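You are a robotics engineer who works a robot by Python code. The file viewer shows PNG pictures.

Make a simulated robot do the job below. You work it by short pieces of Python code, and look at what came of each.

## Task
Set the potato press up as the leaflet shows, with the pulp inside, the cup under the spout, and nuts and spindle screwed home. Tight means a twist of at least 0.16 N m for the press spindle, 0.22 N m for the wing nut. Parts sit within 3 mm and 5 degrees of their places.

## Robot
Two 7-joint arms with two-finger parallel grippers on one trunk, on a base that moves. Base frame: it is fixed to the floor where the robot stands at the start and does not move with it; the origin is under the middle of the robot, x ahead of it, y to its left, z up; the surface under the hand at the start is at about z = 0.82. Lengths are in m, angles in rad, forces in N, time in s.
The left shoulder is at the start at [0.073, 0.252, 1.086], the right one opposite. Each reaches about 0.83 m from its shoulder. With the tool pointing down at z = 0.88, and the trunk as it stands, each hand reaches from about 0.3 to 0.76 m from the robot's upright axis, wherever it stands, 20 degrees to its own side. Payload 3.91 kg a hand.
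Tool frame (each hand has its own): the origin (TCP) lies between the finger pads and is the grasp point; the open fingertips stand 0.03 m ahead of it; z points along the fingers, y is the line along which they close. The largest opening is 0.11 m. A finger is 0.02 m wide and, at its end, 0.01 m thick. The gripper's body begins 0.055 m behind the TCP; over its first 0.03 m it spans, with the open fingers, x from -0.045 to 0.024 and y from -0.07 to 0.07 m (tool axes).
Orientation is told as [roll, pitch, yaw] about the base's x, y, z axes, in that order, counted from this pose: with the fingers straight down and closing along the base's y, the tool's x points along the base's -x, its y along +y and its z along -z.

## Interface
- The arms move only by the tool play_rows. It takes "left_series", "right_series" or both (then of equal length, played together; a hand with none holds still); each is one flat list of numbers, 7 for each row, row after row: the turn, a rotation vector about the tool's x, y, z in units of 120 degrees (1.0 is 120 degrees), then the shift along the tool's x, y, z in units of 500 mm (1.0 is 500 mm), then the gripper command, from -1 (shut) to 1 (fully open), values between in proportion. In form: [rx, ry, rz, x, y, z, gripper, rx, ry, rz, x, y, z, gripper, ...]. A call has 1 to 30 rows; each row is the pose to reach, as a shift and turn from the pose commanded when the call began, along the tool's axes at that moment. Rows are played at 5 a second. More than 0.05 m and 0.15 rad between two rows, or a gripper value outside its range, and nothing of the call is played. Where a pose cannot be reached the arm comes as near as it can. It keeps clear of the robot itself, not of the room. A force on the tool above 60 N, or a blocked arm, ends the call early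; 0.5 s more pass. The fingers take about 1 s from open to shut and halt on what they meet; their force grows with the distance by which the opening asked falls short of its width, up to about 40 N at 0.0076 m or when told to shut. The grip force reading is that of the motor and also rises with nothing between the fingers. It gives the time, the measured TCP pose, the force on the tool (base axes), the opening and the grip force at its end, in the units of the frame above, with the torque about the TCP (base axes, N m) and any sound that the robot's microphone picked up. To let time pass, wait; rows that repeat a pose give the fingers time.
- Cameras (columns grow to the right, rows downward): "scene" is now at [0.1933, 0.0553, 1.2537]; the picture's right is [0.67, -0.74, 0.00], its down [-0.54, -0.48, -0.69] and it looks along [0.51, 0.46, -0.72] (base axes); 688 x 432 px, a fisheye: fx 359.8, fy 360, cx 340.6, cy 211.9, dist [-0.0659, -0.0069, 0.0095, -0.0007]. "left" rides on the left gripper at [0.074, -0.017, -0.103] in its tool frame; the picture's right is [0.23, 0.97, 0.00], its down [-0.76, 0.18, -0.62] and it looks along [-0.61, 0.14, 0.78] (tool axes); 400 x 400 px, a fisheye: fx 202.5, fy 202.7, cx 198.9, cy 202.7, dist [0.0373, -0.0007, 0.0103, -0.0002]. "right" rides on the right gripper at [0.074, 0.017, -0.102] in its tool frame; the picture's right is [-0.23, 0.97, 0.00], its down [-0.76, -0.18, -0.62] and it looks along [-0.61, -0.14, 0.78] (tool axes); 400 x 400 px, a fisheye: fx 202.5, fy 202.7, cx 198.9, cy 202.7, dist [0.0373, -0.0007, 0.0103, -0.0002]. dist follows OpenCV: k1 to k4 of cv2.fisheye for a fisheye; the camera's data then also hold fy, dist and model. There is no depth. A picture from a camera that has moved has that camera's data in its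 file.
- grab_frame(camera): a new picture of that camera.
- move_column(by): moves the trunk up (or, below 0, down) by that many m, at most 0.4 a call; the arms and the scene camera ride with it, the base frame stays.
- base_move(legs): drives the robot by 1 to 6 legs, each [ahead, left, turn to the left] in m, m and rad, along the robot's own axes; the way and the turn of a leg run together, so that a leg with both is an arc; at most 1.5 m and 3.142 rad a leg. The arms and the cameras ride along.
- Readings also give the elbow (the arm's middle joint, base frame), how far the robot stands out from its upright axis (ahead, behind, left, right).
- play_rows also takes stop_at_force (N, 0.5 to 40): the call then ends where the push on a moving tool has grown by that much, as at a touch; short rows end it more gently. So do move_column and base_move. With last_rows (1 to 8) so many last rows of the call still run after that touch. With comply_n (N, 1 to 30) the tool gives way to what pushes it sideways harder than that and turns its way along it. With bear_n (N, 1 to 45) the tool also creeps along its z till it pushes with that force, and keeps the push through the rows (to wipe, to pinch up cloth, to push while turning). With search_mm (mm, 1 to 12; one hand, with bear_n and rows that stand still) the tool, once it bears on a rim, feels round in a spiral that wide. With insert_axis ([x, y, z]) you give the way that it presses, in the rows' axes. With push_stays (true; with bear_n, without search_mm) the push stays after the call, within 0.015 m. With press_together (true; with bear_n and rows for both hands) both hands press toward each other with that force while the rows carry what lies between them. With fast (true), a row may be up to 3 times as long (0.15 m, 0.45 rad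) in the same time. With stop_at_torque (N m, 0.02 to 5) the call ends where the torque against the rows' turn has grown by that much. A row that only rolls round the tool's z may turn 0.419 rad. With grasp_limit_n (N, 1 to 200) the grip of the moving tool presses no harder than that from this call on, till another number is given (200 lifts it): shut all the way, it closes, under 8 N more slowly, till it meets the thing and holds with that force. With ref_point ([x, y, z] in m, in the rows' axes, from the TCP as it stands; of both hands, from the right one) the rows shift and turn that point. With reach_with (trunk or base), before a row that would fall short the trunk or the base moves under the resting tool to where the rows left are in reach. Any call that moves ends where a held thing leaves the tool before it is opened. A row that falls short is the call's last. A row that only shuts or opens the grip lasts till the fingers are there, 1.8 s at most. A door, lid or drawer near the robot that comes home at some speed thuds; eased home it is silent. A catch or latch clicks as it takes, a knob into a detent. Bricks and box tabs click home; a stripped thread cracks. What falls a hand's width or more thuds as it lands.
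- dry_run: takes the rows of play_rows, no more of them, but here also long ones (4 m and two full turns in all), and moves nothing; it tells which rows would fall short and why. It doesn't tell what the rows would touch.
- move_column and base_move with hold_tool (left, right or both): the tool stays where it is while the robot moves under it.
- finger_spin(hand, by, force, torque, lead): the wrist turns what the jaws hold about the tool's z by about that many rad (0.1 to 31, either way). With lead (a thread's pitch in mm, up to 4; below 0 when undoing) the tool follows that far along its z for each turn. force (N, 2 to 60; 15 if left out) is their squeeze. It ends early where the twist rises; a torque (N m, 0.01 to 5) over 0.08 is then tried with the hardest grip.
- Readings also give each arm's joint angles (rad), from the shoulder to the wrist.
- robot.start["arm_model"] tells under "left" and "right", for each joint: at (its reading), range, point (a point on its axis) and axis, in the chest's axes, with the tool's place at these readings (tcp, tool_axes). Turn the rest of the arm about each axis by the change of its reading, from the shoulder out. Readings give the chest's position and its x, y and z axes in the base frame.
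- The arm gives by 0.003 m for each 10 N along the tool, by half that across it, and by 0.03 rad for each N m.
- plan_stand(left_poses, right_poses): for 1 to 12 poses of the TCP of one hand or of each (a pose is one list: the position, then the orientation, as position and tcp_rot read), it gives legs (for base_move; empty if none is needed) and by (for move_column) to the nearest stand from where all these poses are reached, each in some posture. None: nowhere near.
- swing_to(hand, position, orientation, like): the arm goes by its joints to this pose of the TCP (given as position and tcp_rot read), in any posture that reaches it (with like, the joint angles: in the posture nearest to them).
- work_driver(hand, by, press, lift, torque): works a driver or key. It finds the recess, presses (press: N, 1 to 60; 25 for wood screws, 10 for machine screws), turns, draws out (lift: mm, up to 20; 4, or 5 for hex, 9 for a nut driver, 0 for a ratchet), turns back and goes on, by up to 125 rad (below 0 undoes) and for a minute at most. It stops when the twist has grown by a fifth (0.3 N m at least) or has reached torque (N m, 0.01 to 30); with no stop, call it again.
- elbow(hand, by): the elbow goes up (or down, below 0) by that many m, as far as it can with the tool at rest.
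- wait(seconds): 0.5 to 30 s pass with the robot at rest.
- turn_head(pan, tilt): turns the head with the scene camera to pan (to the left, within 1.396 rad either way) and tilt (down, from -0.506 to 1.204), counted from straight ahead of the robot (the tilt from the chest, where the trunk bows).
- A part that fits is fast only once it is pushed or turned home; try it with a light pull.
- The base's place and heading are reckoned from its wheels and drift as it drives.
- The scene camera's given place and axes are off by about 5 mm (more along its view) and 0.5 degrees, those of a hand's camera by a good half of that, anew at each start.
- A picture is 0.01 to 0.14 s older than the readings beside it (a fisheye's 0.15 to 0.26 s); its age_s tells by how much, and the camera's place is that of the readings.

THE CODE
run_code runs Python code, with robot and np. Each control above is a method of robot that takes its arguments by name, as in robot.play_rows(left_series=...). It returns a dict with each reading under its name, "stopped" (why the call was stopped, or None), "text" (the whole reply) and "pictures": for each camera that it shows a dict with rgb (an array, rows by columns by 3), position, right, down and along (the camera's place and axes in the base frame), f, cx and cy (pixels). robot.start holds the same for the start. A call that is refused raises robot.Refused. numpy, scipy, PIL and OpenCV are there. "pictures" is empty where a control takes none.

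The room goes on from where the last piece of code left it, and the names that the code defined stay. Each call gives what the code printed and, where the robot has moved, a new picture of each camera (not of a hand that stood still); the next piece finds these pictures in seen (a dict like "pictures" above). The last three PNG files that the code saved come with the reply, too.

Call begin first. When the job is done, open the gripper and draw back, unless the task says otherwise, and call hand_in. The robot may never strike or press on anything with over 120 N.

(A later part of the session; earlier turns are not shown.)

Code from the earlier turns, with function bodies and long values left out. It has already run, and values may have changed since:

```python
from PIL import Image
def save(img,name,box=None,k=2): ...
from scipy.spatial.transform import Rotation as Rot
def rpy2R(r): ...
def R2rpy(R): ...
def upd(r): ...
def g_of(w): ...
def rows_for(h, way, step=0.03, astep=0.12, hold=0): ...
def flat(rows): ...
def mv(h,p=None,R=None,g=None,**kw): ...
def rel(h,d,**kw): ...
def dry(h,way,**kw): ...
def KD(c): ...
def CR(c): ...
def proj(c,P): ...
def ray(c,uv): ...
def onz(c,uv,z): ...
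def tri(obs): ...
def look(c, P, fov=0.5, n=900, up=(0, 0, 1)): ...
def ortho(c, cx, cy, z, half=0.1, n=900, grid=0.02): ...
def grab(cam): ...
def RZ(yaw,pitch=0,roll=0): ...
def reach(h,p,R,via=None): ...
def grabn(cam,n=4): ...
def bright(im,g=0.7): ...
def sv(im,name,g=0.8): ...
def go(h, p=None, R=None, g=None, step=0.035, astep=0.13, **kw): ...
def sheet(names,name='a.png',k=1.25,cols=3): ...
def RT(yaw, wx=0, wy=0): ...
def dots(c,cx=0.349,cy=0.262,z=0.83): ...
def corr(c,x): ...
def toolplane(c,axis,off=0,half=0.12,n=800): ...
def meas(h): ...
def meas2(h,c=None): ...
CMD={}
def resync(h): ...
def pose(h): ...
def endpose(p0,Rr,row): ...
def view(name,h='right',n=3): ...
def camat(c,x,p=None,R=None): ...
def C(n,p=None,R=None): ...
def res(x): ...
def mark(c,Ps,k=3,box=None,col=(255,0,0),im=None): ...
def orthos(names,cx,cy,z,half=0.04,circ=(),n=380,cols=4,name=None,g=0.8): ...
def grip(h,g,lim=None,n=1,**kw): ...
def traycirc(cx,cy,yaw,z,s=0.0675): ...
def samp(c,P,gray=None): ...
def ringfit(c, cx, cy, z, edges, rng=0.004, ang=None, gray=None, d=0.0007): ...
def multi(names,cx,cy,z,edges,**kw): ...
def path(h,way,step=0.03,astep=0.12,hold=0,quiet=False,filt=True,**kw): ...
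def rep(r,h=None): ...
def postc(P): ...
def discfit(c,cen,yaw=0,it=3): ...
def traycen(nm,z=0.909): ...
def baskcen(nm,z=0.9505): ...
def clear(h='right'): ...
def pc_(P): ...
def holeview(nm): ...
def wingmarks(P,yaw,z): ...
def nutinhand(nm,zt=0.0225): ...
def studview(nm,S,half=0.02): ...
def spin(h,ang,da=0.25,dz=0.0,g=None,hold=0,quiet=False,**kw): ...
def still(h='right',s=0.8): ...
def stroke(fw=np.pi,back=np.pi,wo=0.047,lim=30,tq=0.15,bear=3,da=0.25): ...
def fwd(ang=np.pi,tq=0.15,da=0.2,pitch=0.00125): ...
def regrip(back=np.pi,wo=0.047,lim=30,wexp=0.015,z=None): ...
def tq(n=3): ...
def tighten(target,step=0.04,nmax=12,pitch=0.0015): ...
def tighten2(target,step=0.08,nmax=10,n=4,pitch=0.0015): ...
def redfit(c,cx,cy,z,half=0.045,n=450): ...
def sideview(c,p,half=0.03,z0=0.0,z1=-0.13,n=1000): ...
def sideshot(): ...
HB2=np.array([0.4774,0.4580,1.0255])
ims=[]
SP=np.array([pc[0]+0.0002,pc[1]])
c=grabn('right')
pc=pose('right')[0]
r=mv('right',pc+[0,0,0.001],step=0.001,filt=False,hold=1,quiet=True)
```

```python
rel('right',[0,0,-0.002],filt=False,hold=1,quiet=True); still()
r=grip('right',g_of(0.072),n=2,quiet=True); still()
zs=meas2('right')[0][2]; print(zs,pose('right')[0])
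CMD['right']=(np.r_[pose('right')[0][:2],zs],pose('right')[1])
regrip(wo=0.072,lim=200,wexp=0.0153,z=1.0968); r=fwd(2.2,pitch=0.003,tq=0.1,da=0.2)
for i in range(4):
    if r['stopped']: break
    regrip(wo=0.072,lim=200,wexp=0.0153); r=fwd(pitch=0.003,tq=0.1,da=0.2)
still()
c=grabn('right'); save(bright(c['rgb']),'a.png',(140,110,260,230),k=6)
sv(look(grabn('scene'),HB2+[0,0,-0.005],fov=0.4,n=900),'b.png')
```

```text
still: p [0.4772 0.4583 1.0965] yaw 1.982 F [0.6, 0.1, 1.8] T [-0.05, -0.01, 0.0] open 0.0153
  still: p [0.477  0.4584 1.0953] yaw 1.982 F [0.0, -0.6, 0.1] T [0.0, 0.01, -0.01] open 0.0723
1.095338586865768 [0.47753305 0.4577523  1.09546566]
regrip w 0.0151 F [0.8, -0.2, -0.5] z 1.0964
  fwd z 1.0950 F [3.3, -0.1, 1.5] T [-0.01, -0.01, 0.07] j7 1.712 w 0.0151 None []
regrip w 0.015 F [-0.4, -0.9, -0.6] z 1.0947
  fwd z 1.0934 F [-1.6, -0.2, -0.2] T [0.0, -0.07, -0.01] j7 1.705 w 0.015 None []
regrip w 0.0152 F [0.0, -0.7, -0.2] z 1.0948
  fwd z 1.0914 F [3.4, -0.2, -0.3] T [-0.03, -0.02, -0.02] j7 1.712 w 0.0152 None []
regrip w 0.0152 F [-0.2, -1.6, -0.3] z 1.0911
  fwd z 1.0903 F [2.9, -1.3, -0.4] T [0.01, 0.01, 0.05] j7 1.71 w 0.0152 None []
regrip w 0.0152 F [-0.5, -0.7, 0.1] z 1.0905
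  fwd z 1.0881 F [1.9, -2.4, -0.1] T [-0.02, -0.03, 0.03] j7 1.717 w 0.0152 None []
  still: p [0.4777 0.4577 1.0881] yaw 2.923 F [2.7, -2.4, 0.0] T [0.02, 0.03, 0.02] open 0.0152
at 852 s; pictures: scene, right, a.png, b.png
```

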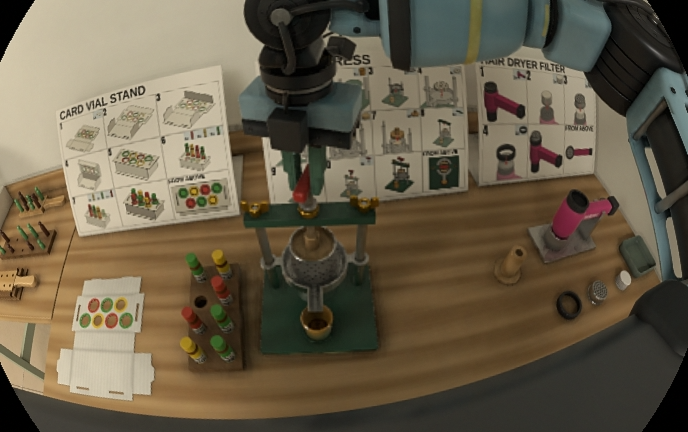

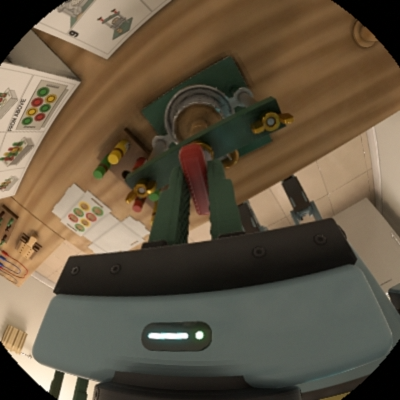

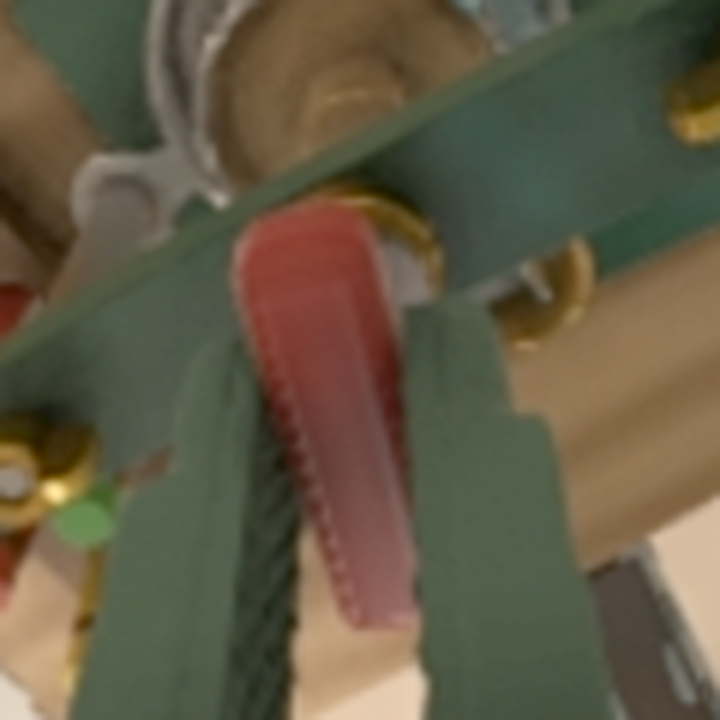

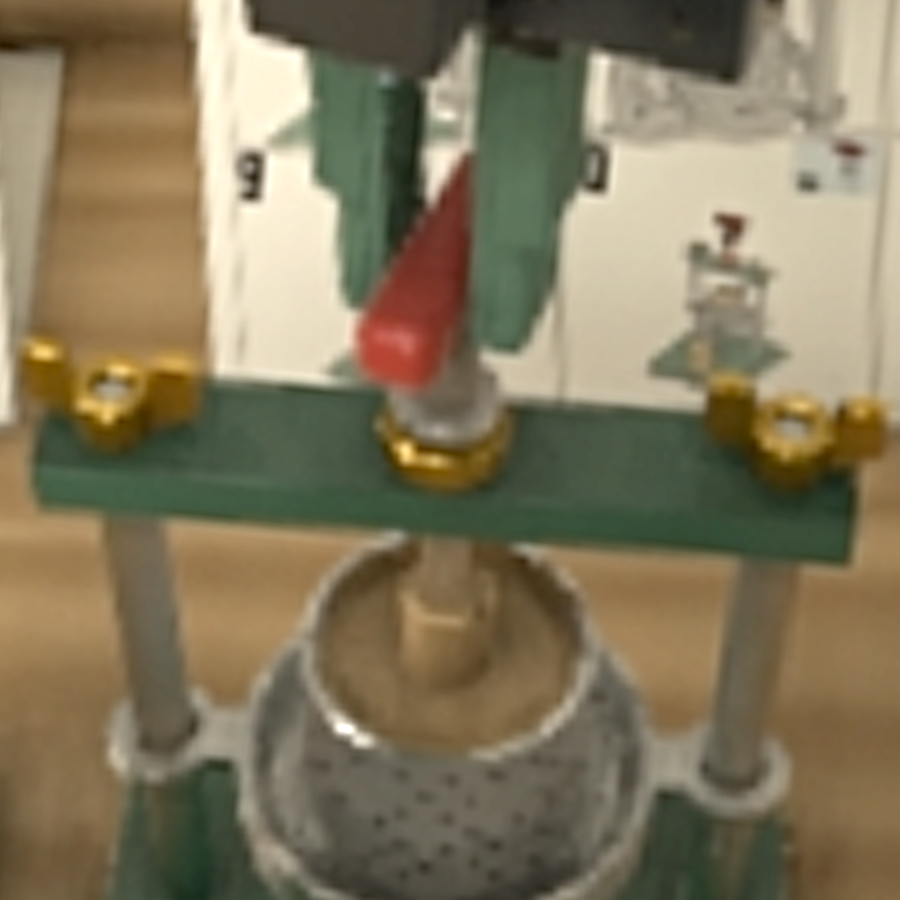

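```python
for i in range(5):
    regrip(wo=0.072,lim=200,wexp=0.0153); r=fwd(pitch=0.003,tq=0.1,da=0.11)
    if r['stopped']: break
still()
c=grabn('right'); save(bright(c['rgb']),'a.png',(140,110,260,230),k=6)
sv(look(grabn('scene'),HB2+[0,0,-0.005],fov=0.4,n=900),'b.png')
```

```text
regrip w 0.0151 F [-0.5, -1.0, 0.5] z 1.0895
  fwd z 1.0871 F [-0.1, -0.8, -0.1] T [0.03, -0.07, -0.01] j7 1.717 w 0.0151 None []
regrip w 0.0152 F [0.0, -1.5, 0.3] z 1.0878
  fwd z 1.0870 F [-1.2, 1.1, -0.4] T [0.0, 0.03, -0.18] j7 0.122 w 0.0152 stopped in row 16 (right hand): the torque grew by the amount asked; the commanded pose is now the measured one []
  still: p [0.4771 0.4584 1.0869] yaw -1.72 F [0.4, 0.9, 1.5] T [-0.01, 0.02, -0.15] open 0.0152
at 873 s; pictures: scene, right, a.png, b.png
```

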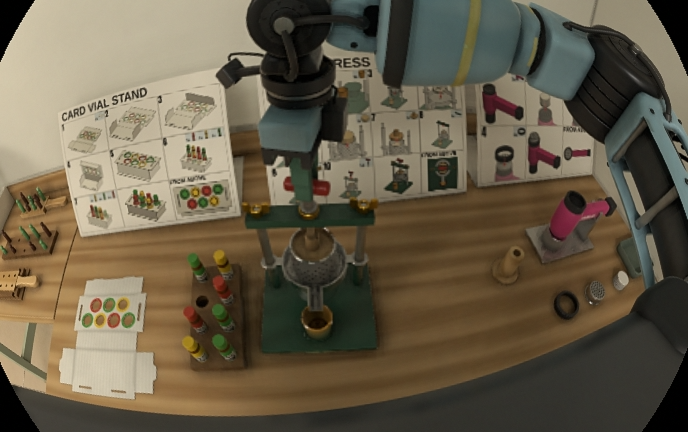

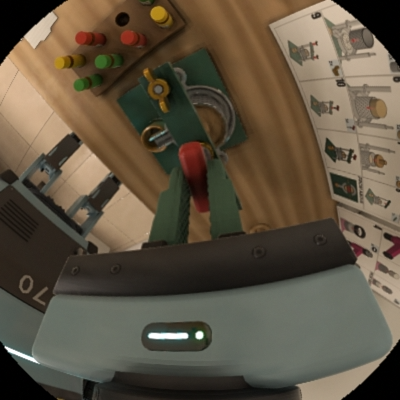

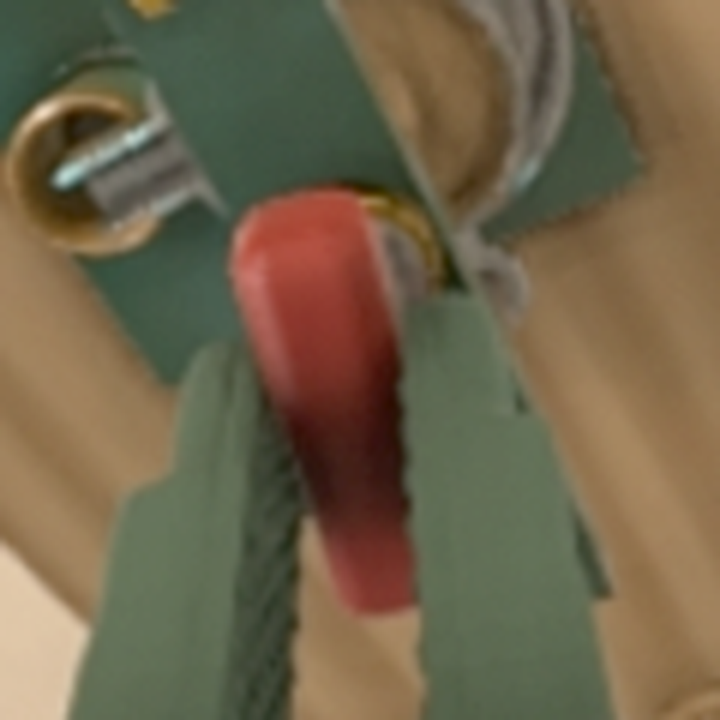

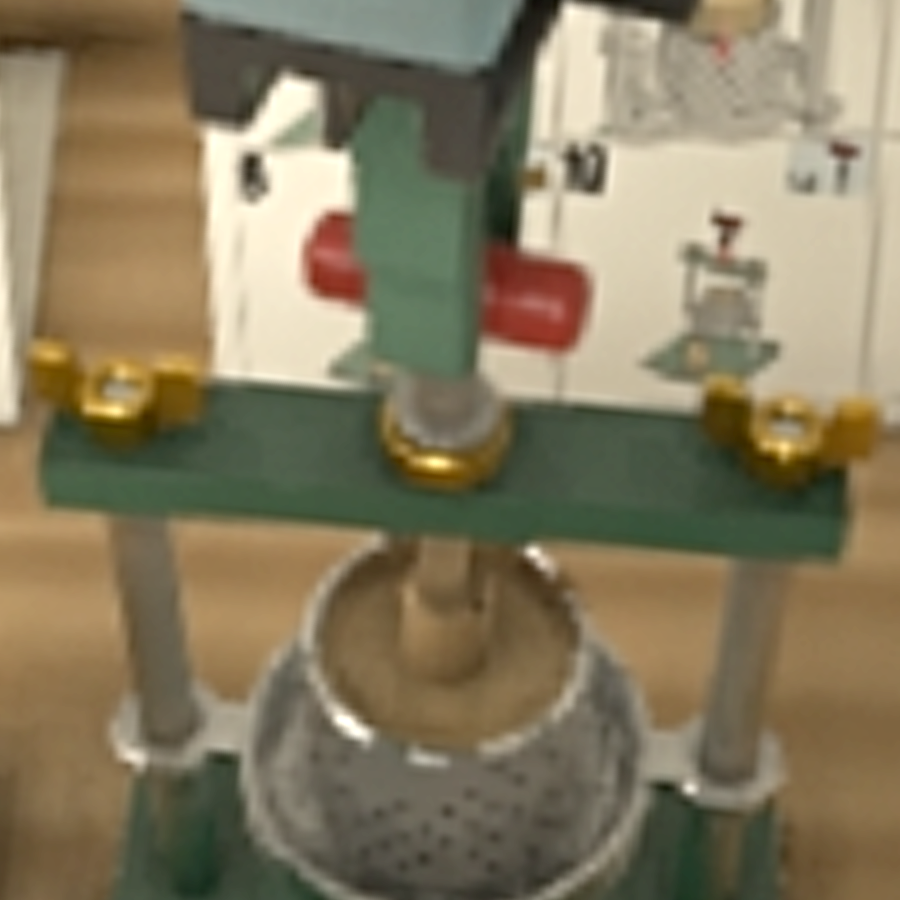

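```python
tighten2(0.24,step=0.04,nmax=14,n=4,pitch=0.003)
sv(look(grabn('scene'),HB2+[0,0,-0.005],fov=0.4,n=900),'b.png')
```

```text
yaw -1.751 Tz 0.163 [-0.2, 0.3, 1.0] 0.0152 j7 0.15 None []
yaw -1.792 Tz 0.160 [-0.7, 0.2, 1.0] 0.0152 j7 0.188 None []
yaw -1.83 Tz 0.185 [0.3, 0.2, 0.5] 0.0152 j7 0.227 None []
yaw -1.865 Tz 0.245 [0.7, 0.5, 0.4] 0.0152 j7 0.264 None []
yaw -1.904 Tz 0.265 [0.1, -0.1, -0.7] 0.0152 j7 0.302 None []
at 885 s; pictures: scene, right, b.png
```

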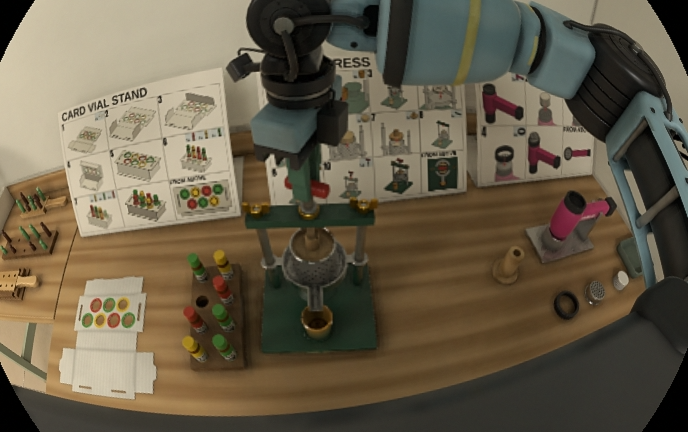

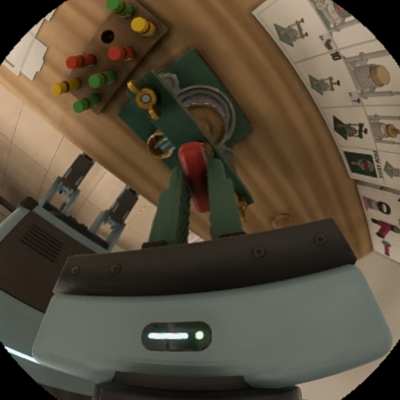

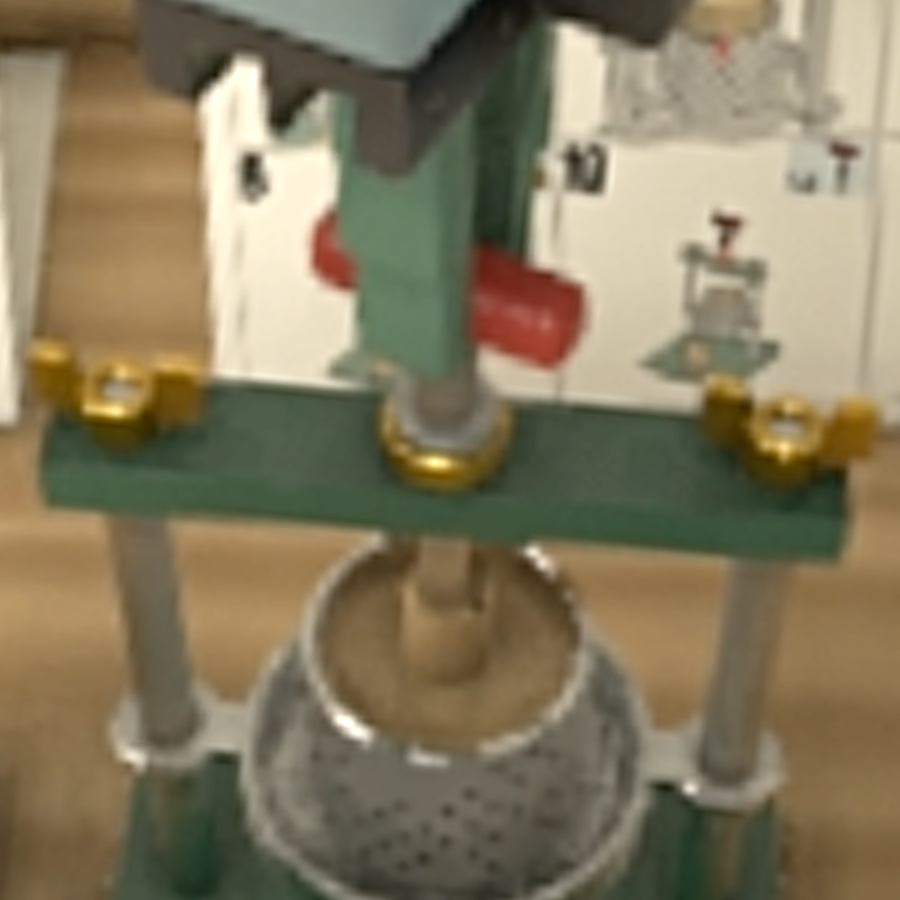

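```python
print('Tz',tq(6)[0])
r=grip('right',g_of(0.072),n=2); still()
go('right',pose('right')[0]+[0,0,0.06],step=0.012)
go('right',[0.477,0.458,1.16],RZ(-1.4),g=1.0); view('f0')
go('right',[0.477,0.458,1.16],RZ(0.1)); view('f1')
go('right',[0.44,0.30,1.15],RZ(0.1))
# look sideways at the press from the right: fingers lean toward +y, camera on the low side
Rv=RT(np.pi/2-0.45,0.0,-0.9)
print(reach('right',[0.46,0.31,1.03],Rv))
Rv2=RT(-np.pi/2+0.1,0.0,-1.1)
print(reach('right',[0.47,0.30,0.99],Rv2))
Image.fromarray(np.hstack([orthos(['f0'],0.46,0.457,0.9,0.12,n=700),orthos(['f1'],0.46,0.457,0.9,0.12,n=700)])).save('a.png')
sv(look(grabn('scene',6),[0.47,0.457,0.95],fov=0.62,n=1200),'b.png')
```

```text
Tz 0.2383333333333333
right p [0.4772, 0.4583, 1.088] rot [-0.002, -0.001, -1.917] F [0.2, 0.0, -0.3] T [0.02, 0.0, -0.01] open 0.0721 gf 0.0
  cmd [0.4775 0.4578 1.0869] [ 0.     0.    -1.923]
  still: p [0.4776 0.4577 1.0872] yaw -1.917 F [0.8, 0.8, 0.2] T [-0.02, 0.01, 0.02] open 0.0721
right hand would fall short: row 5 (row 5: joint 7 at its end (1 is at the shoulder); short by 0.011 m and 0.122 rad; another posture of the arm reaches the last pose; with reach_with the robot looks for a place from which the rows are in reach)
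every row is in reach
at 899 s; pictures: scene, right, a.png, b.png
```

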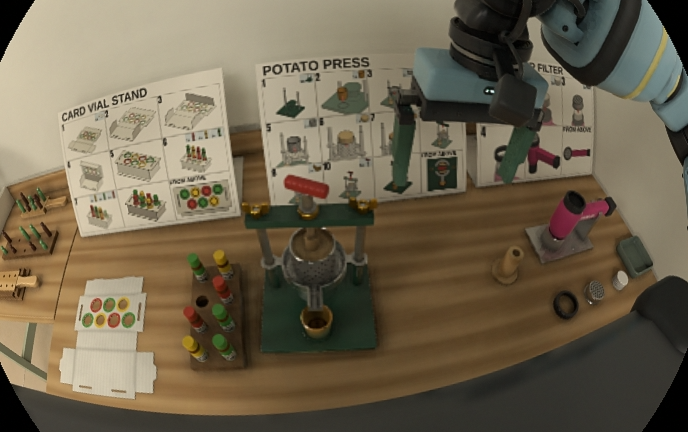

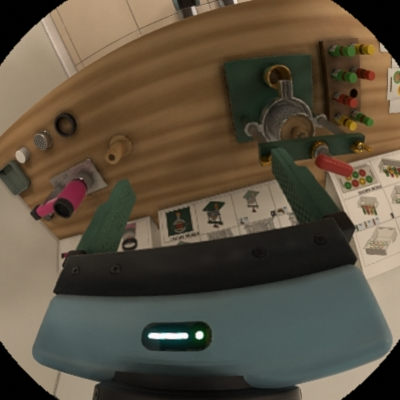

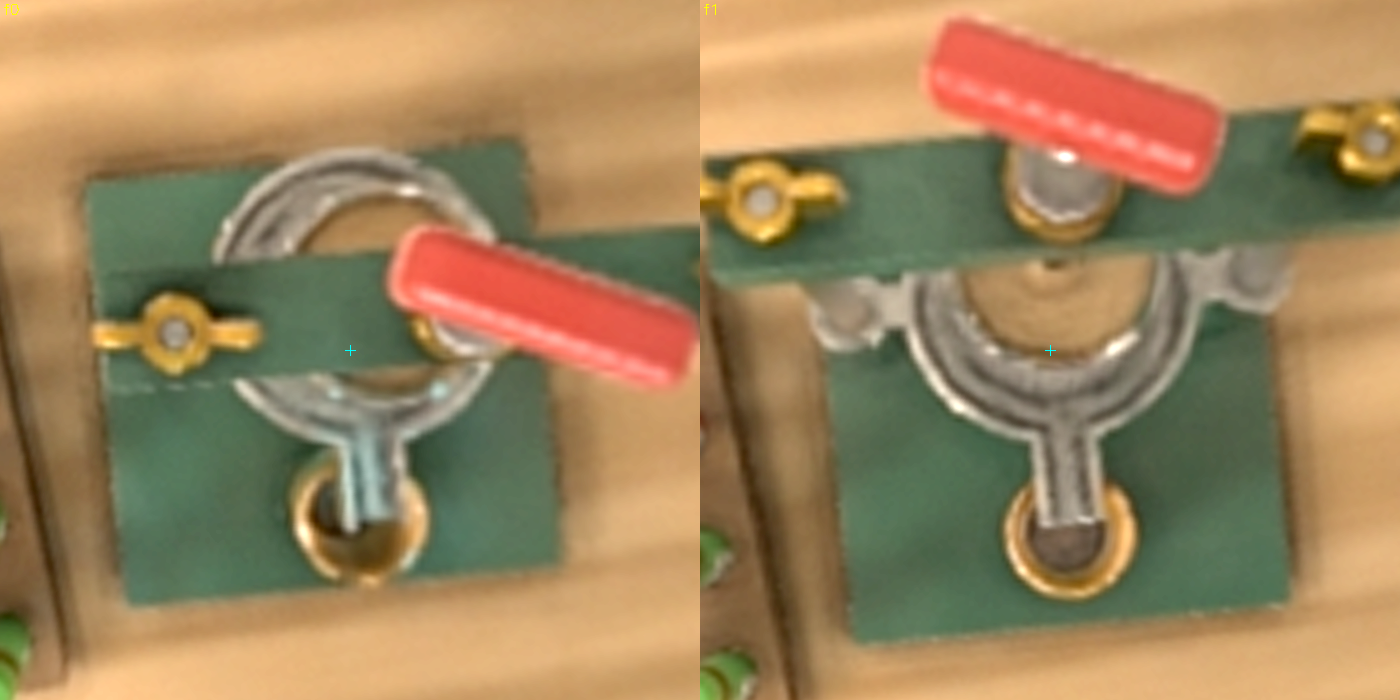

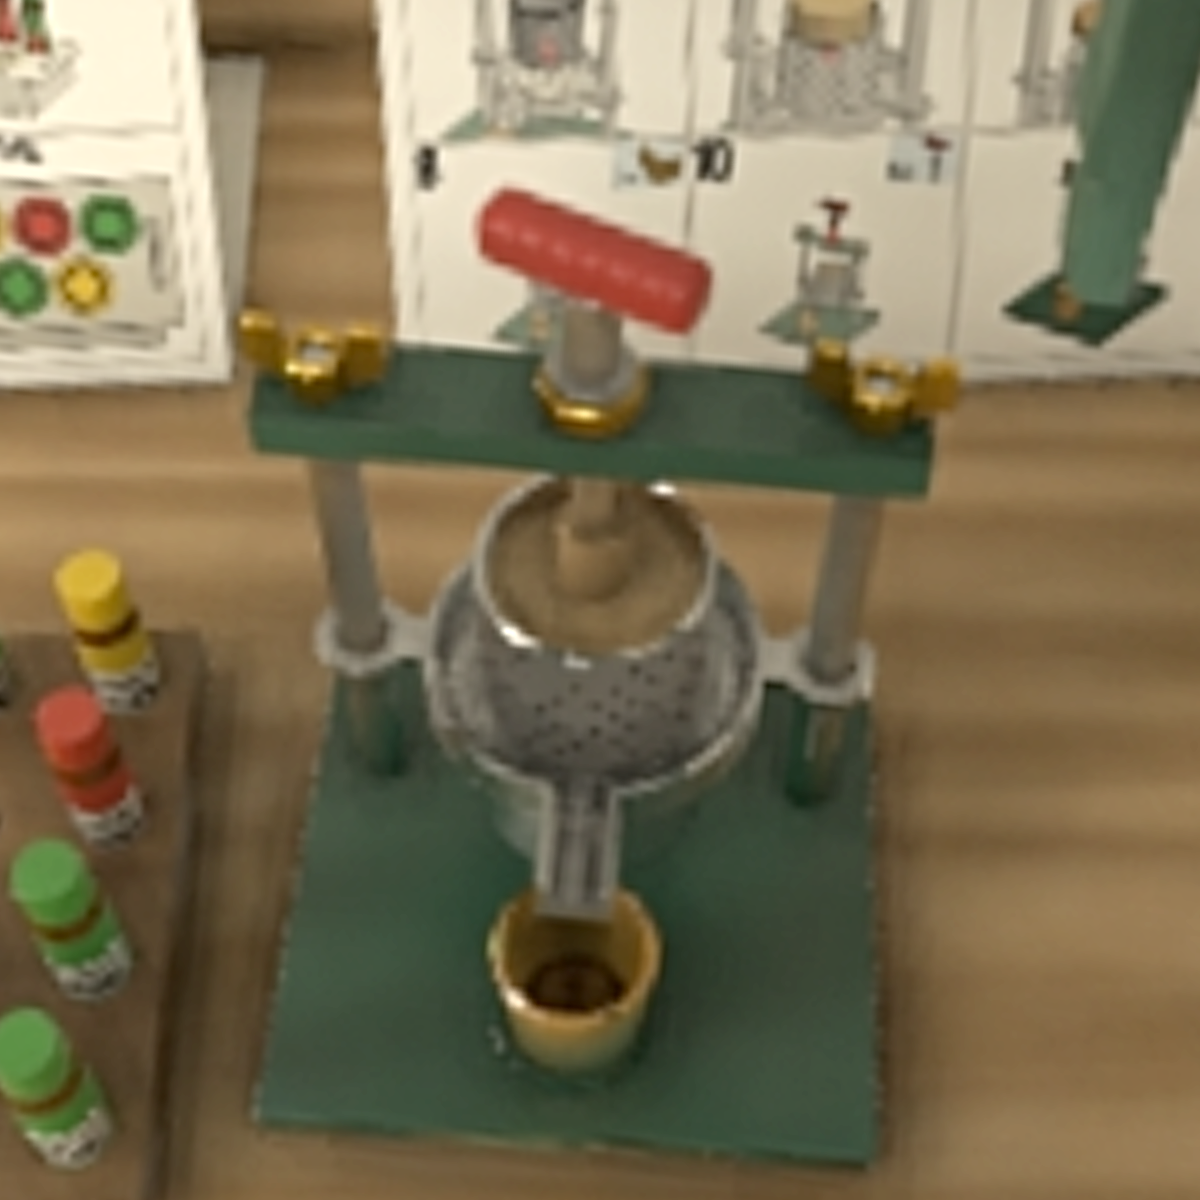

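```python
Rv2=RT(-np.pi/2+0.45,0.0,0)
Rv2=Rot.from_euler('z',-0.5).as_matrix()@RT(-np.pi/2,0,-1.0)
print(reach('right',[0.40,0.30,0.95],Rv2,via=[[0.41,0.28,1.1]]))
go('right',[0.42,0.28,1.10],Rv2)
go('right',[0.41,0.305,1.02],Rv2,step=0.015,stop_at_force=5); view('f2')
go('right',[0.40,0.315,0.93],Rv2,step=0.015,stop_at_force=5); view('f3'); clear()
sv(look(C('f3'),[0.465,0.455,0.96],fov=1.25,n=1300),'a.png')
sv(look(C('f2'),[0.465,0.455,0.95],fov=1.0,n=1300),'b.png')
```

```text
right hand would fall short: row 9 (row 9: joint 4 at its end (1 is at the shoulder); short by 0.015 m and 0.227 rad; the last pose is in reach with the trunk moved by 0.05 m; with reach_with the robot looks for a place from which the rows are in reach)
right p [0.4238, 0.282, 1.1046] rot [0.162, 0.926, -1.731] F [0.6, -0.7, 0.2] T [0.02, 0.03, -0.01] open 0.1097 gf 0.0
  t 902.4 {'right hand out of reach, approached as far as the arm can': 'row 17 (row 17: joint 4 at its end (1 is at the shoulder); short by 0.004 m and 0.105 rad)'}
Traceback (most recent call last):
  File "code103", line 5, in <module>
    go('right',[0.42,0.28,1.10],Rv2)
    ~~^^^^^^^^^^^^^^^^^^^^^^^^^^^^^^
  File "code13", line 14, in go
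    rep(r,h); raise RuntimeError('short/stopped')
              ^^^^^^^^^^^^^^^^^^^^^^^^^^^^^^^^^^^
RuntimeError: short/stopped
at 902 s; pictures: scene, right
```

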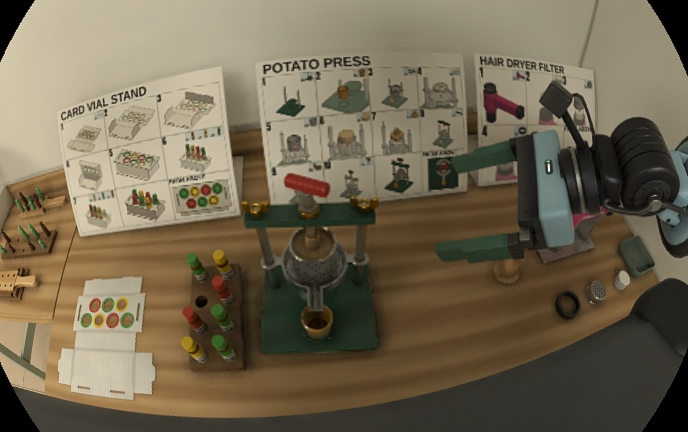

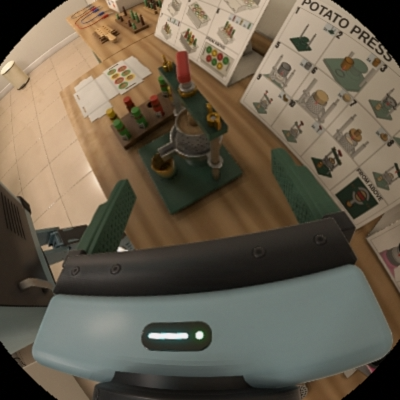

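```python
Rv2=RT(-np.pi/2+0.05,0,-1.0)
txt=reach('right',[0.45,0.31,0.94],Rv2,via=[[0.45,0.30,1.1]]); print(txt)
if 'every row' in txt:
    go('right',[0.45,0.30,1.10]); go('right',[0.45,0.30,1.10],Rv2)
    go('right',[0.45,0.305,1.01],Rv2,step=0.012,stop_at_force=5); view('f2')
    go('right',[0.45,0.31,0.94],Rv2,step=0.012,stop_at_force=5); view('f3'); clear()
    sv(look(C('f3'),[0.46,0.455,0.96],fov=1.25,n=1300),'a.png')
    sv(look(C('f2'),[0.46,0.455,0.95],fov=1.0,n=1300),'b.png')
```

```text
every row is in reach
elbow [ 0.3111 -0.115   1.1302] wrist [0.449 0.149 1.042] dist to posts [(0.246, 0.0), (0.379, 0.0)] [1.578, 1.173, -1.62, 2.122, -1.143, 0.471, -0.965]
at 912 s; pictures: scene, right, a.png, b.png
```

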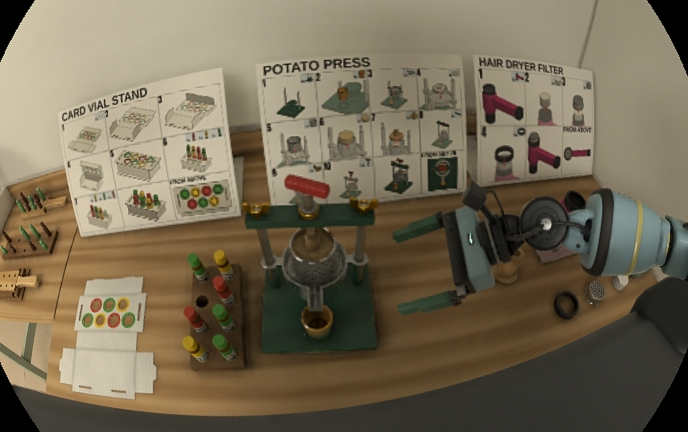

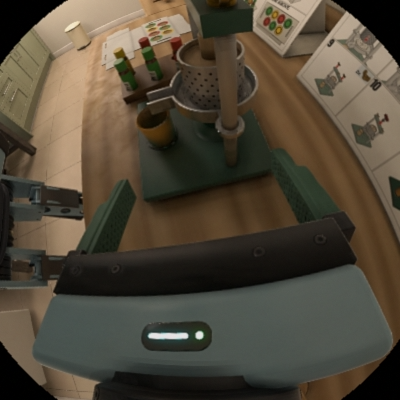

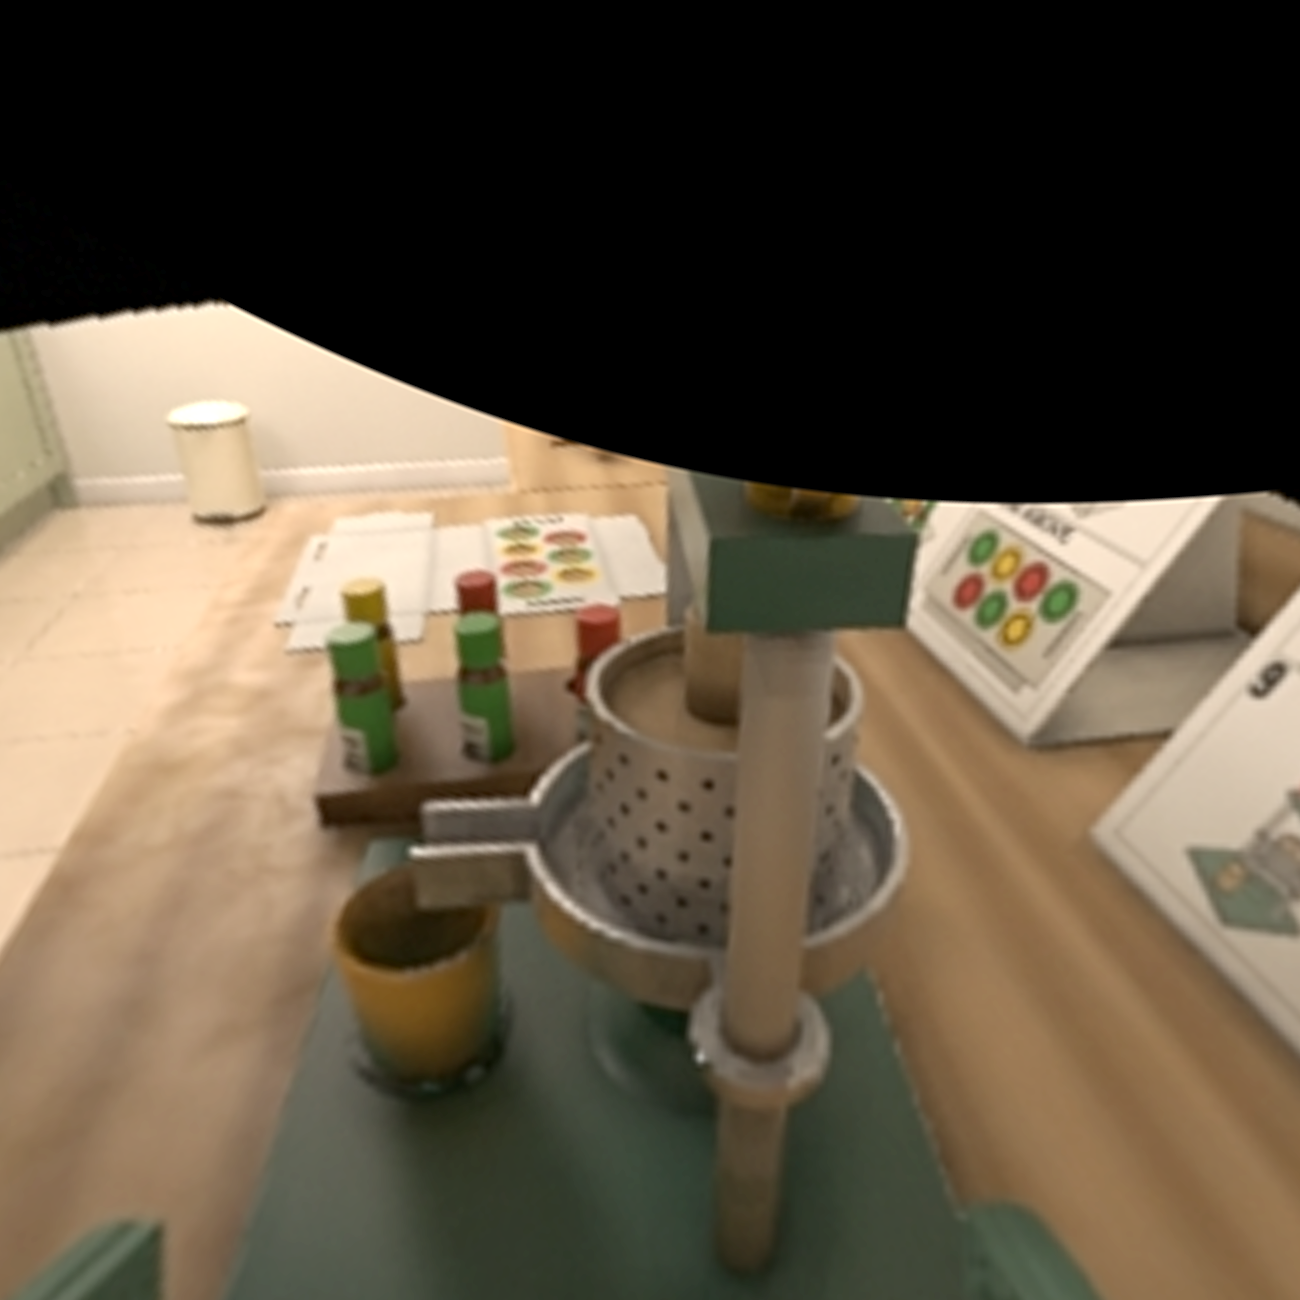

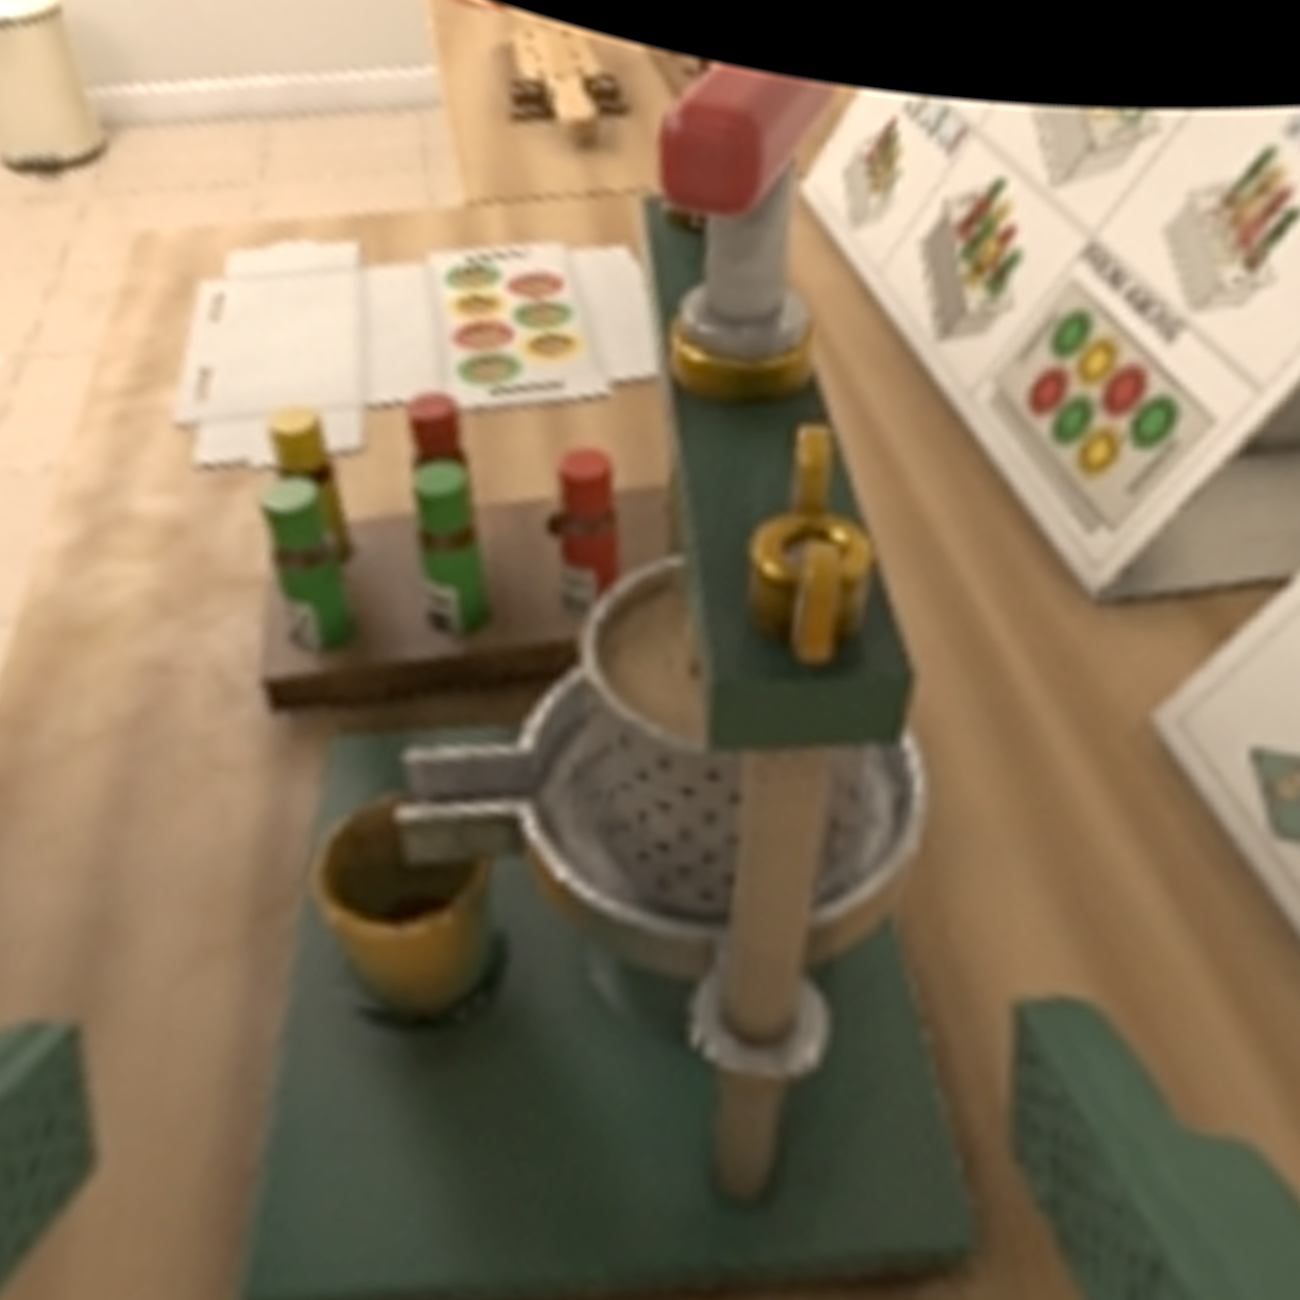

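```python
go('right',[0.45,0.28,1.10],Rv2,step=0.02); go('right',[0.46,0.20,1.14],RZ(0.2)); r=go('right',[0.48,0.14,1.15],RZ(0.2)); rep(r)
vs=['f0','f1','f2','f3','m5','m0']
nl=multi(['f0','f1','h1','w1'],0.4707,0.5249,1.028,[(0.0083,-1)],rng=0.002)
ax=np.array([0.4774,0.4578]); yp=np.arctan2(0.4836-0.4708,0.5248-0.3899); print('axis',ax,'yaw',yp)
front=np.linspace(np.pi*0.62,np.pi*1.42,30)
print('tray'); t_=multi(vs,*ax,0.909,[(0.0503,-1),(0.047,1)],rng=0.003,ang=np.r_[np.linspace(1.9,2.9,14),np.linspace(3.6,4.5,14)])
print('basket'); b_=multi(vs,*ax,0.95,[(0.034,-1),(0.031,1)],rng=0.003,ang=front)
cp=ax-0.082*np.array([np.cos(yp),np.sin(yp)]); print('cup expected',cp)
print('cup'); c_=multi(vs,*cp,0.88,[(0.023,-1)],rng=0.003,ang=np.linspace(1.2,5.3,30))
ims=[]
for nm in ('f1','f2','f3'):
    cc=C(nm); t=np.linspace(0,2*np.pi,48,endpoint=False); Ps=np.vstack([np.c_[x_+r_*np.cos(t),y_+r_*np.sin(t),0*t+z_] for x_,y_,z_,r_ in [(*ax,0.909,0.0503),(*ax,0.95,0.034),(*cp,0.88,0.023)]])
    im=mark(cc,Ps,k=4); u_,v_=(proj(cc,np.r_[0.45,0.455,0.91])*4).astype(int); v_=max(v_,300); ims.append(im[v_-300:v_+300,u_-270:u_+270])
Image.fromarray(np.hstack(ims)).save('a.png')
```

```text
left p [0.2714, 0.8351, 1.2219] rot [0.0, -0.003, 0.191] F [1.3, 0.6, 1.0] T [-0.03, 0.01, 0.02] open 0.11 gf 0.1
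right p [0.4801, 0.1407, 1.1507] rot [-0.001, 0.0, 0.198] F [0.1, 0.4, 0.4] T [-0.01, 0.03, -0.02] open 0.1097 gf 0.0
[0.4712 0.5245 1.0288] [[-0.2, -0.4], [-0.2, 0.2], [0.3, 0.7], [0.1, -0.4]]
axis [0.4774 0.4578] yaw 0.09460187252809621
tray
[0.4774 0.4569 0.9097] [[-0.7, -0.2], [-0.3, -0.3], [0.5, -0.1], [0.8, -0.2], [-0.1, 0.2], [-0.1, -0.1]]
basket
[0.4786 0.4572 0.9502] [[-0.7, 0.1], [-0.2, 0.3], [0.0, 0.1], [0.4, 0.1], [0.1, 0.3], [0.2, -0.3]]
cup expected [0.39576666 0.45005421]
cup
[0.3954 0.4484 0.8794] [[-0.5, 0.1], [-0.5, -0.6], [0.2, -0.1], [2.6, -1.0], [-0.4, -0.5], [-0.3, -0.5]]
at 919 s; pictures: scene, right, a.png
```

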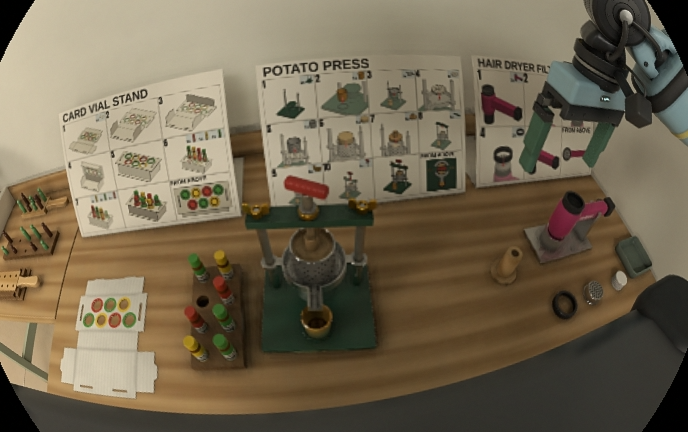

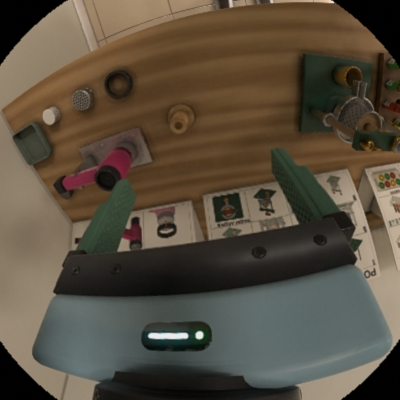

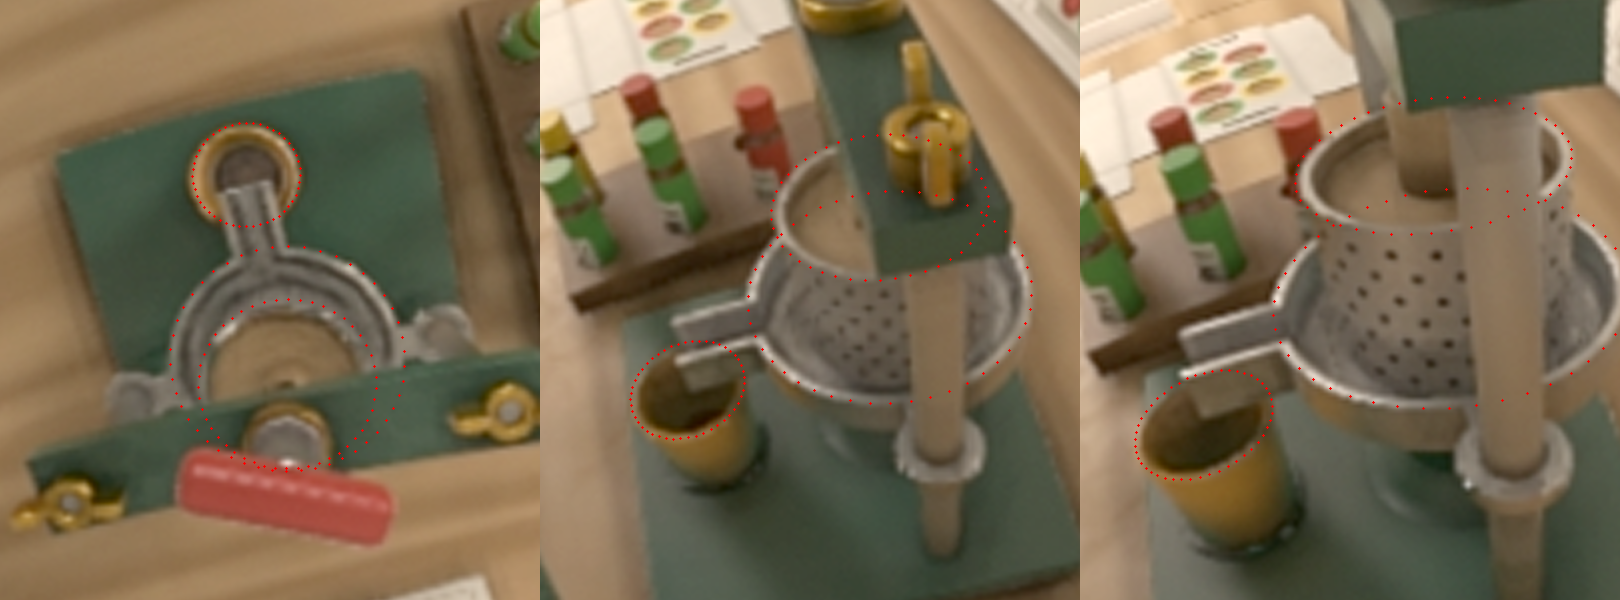

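Request:
hand_in()

```text
Handed in.
```

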